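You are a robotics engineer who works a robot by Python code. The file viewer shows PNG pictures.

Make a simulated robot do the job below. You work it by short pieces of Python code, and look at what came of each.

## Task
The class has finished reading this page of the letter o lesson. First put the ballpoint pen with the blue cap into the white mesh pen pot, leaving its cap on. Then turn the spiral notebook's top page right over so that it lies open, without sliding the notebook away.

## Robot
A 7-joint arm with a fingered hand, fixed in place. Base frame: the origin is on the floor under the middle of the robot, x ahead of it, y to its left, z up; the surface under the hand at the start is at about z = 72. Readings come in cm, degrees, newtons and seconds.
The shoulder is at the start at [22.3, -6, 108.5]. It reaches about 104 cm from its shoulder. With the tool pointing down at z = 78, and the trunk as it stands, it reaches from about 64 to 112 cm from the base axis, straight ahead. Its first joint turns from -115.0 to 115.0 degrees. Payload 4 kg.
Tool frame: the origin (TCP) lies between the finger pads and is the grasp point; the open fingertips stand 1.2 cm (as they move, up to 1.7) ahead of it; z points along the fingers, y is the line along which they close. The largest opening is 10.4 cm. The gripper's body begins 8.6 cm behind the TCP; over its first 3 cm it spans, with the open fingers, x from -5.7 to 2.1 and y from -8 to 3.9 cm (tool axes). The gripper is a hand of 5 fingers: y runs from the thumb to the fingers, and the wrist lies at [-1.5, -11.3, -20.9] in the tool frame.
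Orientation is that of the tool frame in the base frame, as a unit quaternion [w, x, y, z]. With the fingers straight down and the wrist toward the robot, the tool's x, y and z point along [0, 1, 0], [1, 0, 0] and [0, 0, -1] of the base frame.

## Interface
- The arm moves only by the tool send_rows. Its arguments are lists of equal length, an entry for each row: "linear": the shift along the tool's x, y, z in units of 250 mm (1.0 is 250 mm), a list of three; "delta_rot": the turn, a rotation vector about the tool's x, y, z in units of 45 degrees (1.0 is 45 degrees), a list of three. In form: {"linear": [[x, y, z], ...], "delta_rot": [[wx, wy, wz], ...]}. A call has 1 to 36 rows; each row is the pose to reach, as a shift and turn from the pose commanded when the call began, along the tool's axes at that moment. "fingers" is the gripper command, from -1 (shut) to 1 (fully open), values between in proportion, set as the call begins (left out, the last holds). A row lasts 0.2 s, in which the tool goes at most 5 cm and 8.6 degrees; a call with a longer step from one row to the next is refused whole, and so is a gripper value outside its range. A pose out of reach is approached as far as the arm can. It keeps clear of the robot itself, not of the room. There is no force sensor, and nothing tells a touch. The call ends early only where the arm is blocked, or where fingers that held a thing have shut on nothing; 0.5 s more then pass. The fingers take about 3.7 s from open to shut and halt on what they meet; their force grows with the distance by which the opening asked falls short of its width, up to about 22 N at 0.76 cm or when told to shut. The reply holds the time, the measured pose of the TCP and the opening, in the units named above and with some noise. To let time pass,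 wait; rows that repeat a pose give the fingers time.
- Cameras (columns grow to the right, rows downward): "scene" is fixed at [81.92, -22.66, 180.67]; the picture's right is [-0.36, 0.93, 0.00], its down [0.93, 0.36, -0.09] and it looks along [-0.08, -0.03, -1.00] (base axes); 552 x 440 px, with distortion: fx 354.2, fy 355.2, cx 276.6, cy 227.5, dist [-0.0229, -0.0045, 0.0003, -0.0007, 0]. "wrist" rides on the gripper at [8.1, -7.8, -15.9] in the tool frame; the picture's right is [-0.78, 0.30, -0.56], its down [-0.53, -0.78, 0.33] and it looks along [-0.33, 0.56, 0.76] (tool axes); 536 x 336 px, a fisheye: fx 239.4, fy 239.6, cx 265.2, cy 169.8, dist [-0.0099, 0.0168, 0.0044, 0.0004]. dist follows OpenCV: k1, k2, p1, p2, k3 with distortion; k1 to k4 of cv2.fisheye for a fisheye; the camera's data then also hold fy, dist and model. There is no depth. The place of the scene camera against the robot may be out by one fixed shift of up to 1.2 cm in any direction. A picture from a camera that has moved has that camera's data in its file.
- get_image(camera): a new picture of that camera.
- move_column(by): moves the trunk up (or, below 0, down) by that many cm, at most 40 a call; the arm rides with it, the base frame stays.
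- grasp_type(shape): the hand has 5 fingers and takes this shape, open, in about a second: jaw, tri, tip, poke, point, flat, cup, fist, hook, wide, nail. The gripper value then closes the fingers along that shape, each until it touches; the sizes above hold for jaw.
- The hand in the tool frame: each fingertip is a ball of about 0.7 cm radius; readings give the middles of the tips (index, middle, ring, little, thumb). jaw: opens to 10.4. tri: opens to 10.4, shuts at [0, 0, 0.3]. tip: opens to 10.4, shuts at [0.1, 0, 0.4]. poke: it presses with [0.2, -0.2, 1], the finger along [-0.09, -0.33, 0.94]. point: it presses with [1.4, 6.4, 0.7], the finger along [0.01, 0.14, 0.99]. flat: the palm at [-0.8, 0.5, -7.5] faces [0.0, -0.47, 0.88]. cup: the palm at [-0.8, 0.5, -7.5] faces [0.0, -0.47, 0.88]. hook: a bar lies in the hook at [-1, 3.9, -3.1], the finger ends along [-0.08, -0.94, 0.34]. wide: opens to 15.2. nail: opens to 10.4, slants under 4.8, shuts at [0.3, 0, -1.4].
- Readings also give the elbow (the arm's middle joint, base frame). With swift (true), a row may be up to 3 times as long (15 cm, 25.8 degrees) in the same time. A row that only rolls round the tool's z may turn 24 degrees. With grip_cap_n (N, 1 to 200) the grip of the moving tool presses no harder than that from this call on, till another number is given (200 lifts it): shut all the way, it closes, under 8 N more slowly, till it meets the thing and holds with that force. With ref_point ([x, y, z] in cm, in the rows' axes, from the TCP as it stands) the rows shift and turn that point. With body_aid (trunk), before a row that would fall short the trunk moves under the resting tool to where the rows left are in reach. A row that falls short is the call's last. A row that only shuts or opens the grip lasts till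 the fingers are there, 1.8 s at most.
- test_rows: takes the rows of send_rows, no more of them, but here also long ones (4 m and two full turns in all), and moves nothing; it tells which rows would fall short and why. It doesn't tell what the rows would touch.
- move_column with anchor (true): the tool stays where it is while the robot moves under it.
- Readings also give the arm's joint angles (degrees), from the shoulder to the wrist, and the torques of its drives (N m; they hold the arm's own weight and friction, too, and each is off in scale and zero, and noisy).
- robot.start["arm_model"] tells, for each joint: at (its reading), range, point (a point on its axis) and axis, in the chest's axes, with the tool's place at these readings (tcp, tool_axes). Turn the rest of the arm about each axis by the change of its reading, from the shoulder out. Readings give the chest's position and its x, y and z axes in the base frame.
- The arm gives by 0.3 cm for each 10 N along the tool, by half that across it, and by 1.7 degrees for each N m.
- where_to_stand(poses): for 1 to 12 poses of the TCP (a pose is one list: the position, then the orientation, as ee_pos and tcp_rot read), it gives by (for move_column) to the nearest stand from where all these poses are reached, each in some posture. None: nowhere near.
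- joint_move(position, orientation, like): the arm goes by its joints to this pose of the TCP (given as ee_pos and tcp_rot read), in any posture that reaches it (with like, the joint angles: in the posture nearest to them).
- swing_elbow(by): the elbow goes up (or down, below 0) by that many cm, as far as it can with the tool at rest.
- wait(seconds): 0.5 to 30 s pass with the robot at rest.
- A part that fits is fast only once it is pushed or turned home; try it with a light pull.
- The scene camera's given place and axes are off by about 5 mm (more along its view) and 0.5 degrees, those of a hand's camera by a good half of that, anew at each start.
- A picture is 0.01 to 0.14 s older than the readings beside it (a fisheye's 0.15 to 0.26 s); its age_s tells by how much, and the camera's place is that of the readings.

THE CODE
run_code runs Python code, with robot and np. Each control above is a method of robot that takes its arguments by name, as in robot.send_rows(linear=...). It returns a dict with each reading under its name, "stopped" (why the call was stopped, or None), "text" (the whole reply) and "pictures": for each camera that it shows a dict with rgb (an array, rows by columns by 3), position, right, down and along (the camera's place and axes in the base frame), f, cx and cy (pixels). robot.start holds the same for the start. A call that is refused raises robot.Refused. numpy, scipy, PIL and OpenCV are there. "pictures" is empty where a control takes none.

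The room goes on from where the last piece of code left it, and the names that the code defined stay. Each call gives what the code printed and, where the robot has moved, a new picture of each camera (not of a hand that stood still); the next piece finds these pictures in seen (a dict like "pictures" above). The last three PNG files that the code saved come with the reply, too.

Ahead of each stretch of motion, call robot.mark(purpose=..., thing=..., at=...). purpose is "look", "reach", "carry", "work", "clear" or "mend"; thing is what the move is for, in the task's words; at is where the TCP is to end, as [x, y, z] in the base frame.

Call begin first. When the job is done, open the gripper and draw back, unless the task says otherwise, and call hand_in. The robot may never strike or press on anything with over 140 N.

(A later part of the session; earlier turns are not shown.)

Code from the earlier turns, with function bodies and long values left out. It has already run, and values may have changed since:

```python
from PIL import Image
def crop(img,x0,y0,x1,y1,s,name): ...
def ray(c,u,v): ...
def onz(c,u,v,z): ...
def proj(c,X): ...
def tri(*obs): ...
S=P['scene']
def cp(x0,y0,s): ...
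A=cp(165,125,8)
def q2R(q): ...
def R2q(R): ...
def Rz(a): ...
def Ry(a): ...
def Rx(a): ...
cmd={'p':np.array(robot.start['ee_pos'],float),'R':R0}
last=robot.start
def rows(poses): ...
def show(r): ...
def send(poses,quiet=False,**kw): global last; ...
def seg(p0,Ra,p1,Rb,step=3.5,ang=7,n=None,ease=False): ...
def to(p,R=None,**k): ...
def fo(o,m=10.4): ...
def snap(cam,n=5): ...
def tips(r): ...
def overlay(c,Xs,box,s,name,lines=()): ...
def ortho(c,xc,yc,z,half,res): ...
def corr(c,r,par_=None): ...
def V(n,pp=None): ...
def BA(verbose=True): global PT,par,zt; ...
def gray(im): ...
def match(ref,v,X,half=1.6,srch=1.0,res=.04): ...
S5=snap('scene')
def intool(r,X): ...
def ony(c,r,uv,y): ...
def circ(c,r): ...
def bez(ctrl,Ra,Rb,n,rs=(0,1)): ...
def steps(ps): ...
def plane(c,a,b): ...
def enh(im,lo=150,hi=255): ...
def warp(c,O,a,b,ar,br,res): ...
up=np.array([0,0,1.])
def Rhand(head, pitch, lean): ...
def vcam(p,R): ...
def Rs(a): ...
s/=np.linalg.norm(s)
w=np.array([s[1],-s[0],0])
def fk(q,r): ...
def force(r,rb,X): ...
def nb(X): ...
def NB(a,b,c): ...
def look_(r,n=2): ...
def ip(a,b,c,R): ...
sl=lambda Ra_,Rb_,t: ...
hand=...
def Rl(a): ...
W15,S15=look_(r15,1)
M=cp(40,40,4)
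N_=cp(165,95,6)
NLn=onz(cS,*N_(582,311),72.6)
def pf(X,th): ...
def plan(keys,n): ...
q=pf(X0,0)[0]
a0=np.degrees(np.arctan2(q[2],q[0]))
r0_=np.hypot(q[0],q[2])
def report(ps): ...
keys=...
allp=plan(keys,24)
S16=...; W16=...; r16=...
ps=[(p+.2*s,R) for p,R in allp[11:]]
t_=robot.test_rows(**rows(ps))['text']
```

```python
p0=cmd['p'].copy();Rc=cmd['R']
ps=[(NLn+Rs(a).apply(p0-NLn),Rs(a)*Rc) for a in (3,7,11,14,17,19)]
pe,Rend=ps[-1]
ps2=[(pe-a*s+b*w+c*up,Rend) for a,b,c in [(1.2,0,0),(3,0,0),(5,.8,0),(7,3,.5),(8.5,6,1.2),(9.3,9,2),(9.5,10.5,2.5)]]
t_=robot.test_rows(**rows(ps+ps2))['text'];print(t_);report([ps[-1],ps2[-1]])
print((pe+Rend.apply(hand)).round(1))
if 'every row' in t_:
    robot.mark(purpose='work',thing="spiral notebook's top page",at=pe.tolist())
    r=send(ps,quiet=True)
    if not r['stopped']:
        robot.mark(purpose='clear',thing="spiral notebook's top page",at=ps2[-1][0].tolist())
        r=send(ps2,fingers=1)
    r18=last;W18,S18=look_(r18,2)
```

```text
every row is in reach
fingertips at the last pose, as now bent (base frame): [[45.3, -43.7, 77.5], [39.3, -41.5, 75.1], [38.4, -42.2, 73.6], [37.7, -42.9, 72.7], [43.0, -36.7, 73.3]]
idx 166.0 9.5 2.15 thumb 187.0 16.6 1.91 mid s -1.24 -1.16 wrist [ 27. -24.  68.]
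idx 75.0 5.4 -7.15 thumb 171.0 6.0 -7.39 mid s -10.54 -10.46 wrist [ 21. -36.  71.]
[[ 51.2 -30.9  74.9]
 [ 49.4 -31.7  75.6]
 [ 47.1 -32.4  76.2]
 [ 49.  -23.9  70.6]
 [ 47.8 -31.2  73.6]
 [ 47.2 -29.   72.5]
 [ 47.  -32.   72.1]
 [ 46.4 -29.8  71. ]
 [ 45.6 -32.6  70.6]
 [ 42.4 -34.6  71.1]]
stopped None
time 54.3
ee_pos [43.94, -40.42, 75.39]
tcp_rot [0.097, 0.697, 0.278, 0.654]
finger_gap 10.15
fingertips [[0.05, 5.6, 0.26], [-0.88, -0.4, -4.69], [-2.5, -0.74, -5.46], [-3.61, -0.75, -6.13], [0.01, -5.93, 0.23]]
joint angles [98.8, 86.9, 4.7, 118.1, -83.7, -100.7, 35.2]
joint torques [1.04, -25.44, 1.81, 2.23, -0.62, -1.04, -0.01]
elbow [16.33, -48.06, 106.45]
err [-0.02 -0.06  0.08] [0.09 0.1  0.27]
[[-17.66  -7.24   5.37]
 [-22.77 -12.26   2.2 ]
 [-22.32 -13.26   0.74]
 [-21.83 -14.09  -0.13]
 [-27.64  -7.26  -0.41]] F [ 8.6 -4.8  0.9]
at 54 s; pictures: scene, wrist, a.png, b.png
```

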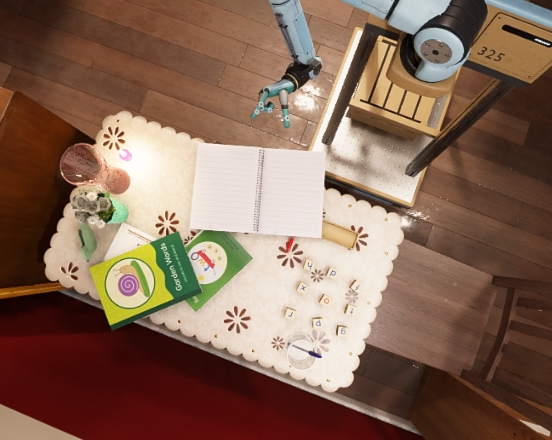

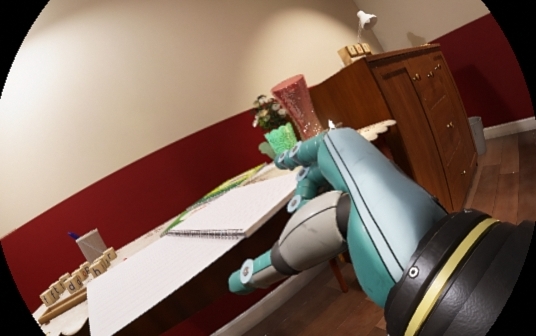

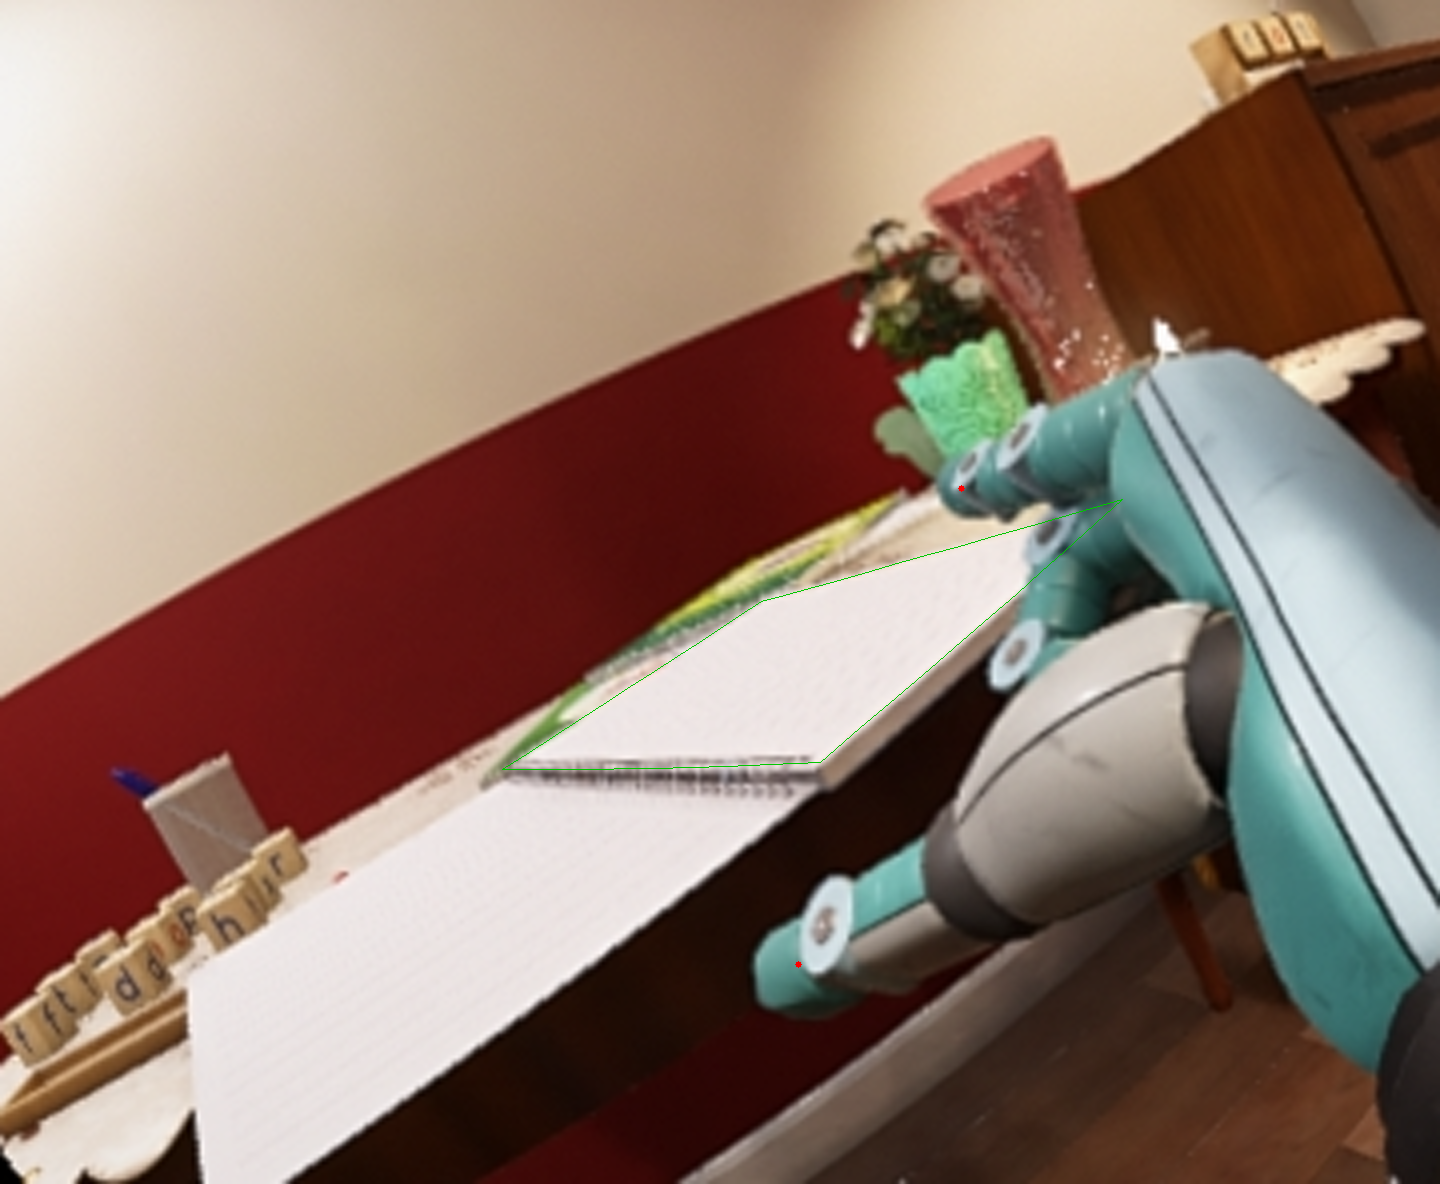

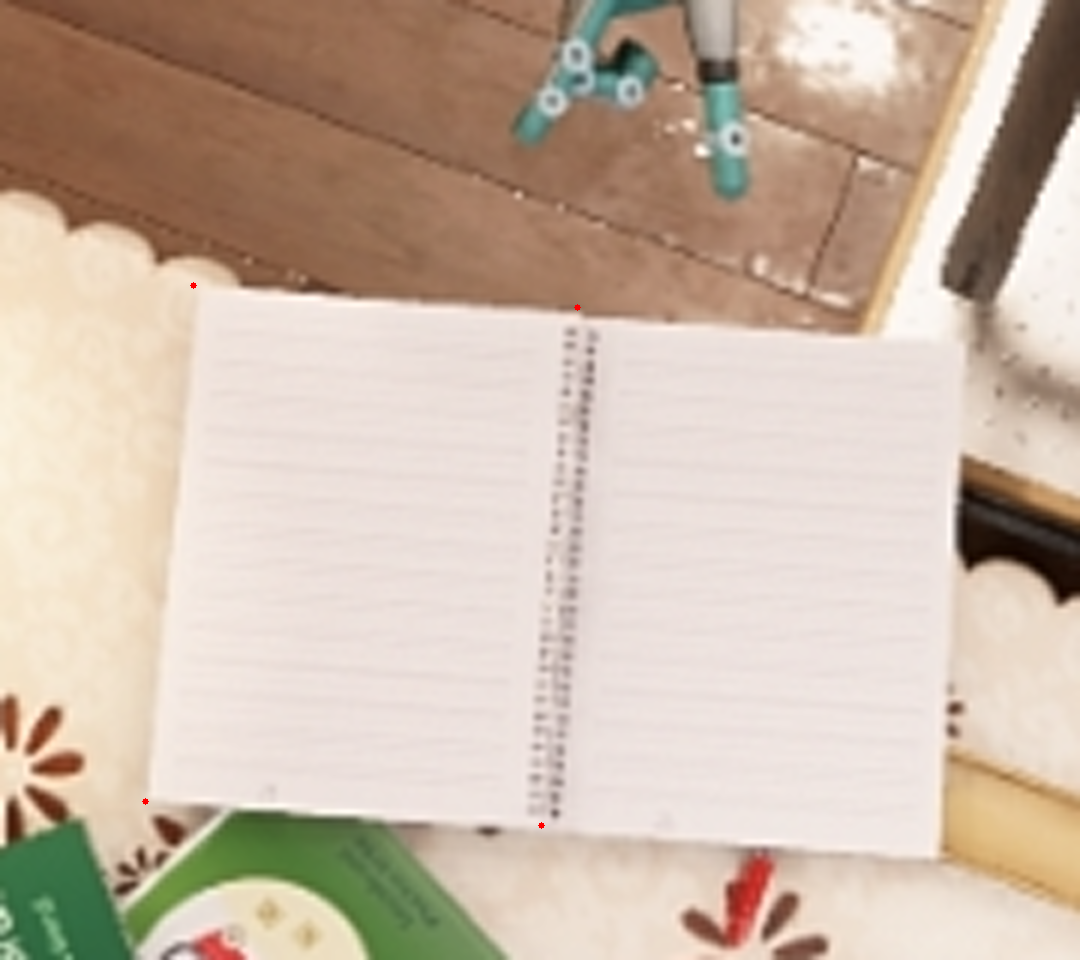

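```python
X,e=tri((corr(W18,r18),*M(186,970)),(corr(S18,None),*N_(940,857)));qq=pf(X,0)[0];print(X,e,'page angle',np.degrees(np.arctan2(qq[2],qq[0]))%360)
print('corner shift',(onz(corr(S18,None),*N_(198,286),72.8)-onz(V('S'),*A(258,148),72.8)).round(2),(onz(corr(S18,None),*N_(148,801),73.8)-onz(V('S'),*A(197,830),73.8)).round(2))
Sf=snap('scene',2)
a=crop(S['rgb'],30,90,410,410,2.2,'a.png');b=crop(Sf['rgb'],30,90,410,410,2.2,'a.png');Image.fromarray(np.hstack([a,b])).save('a.png')
```

```text
[ 72.   -13.17  73.7 ] [0.27, 0.27] page angle 179.8847748571713
corner shift [-0.33  0.13  0.  ] [-0.07 -0.01  0.  ]
at 54 s; pictures: a.png
```

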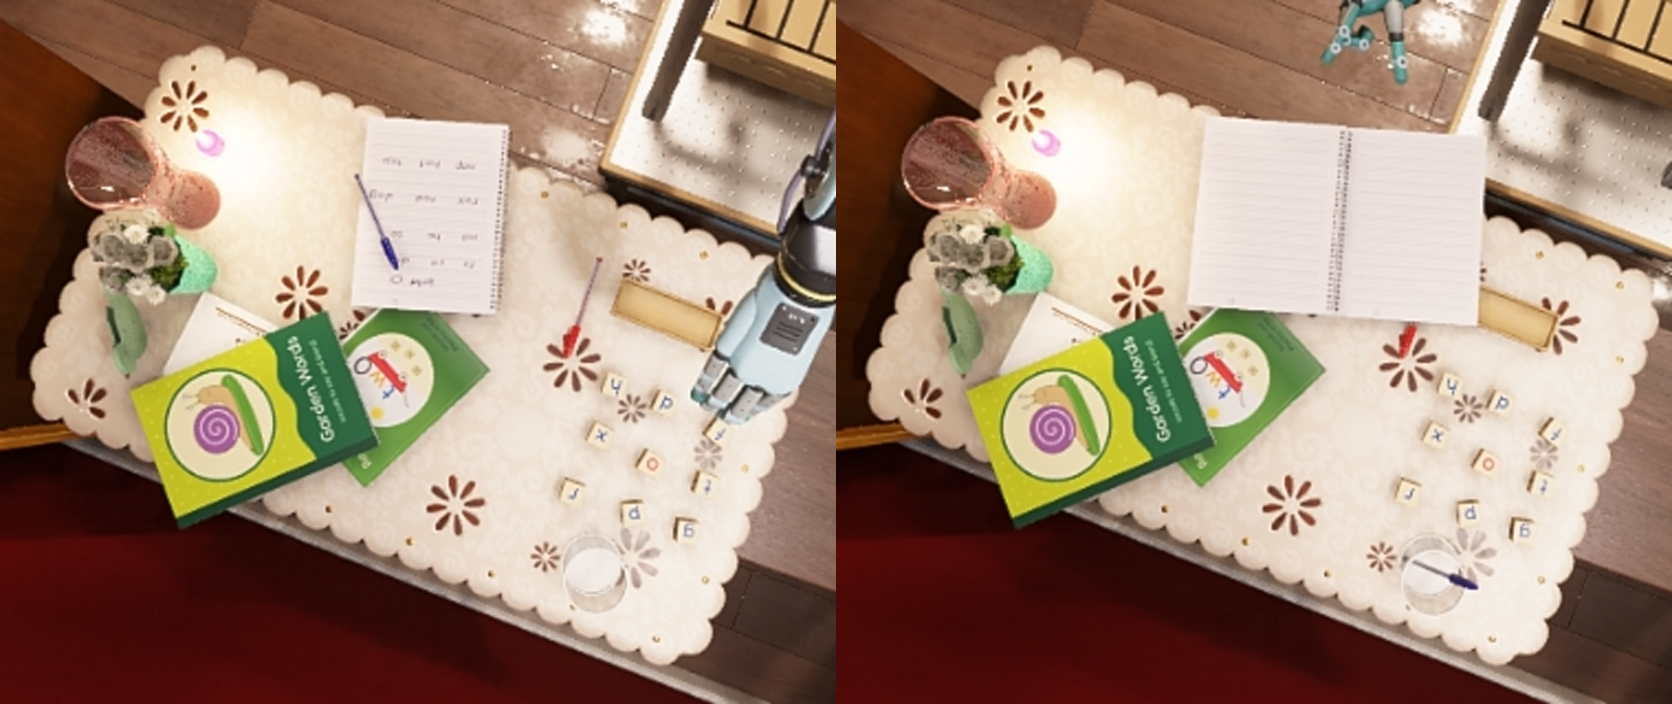

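Request:
hand_in()

```text
Handed in.
```

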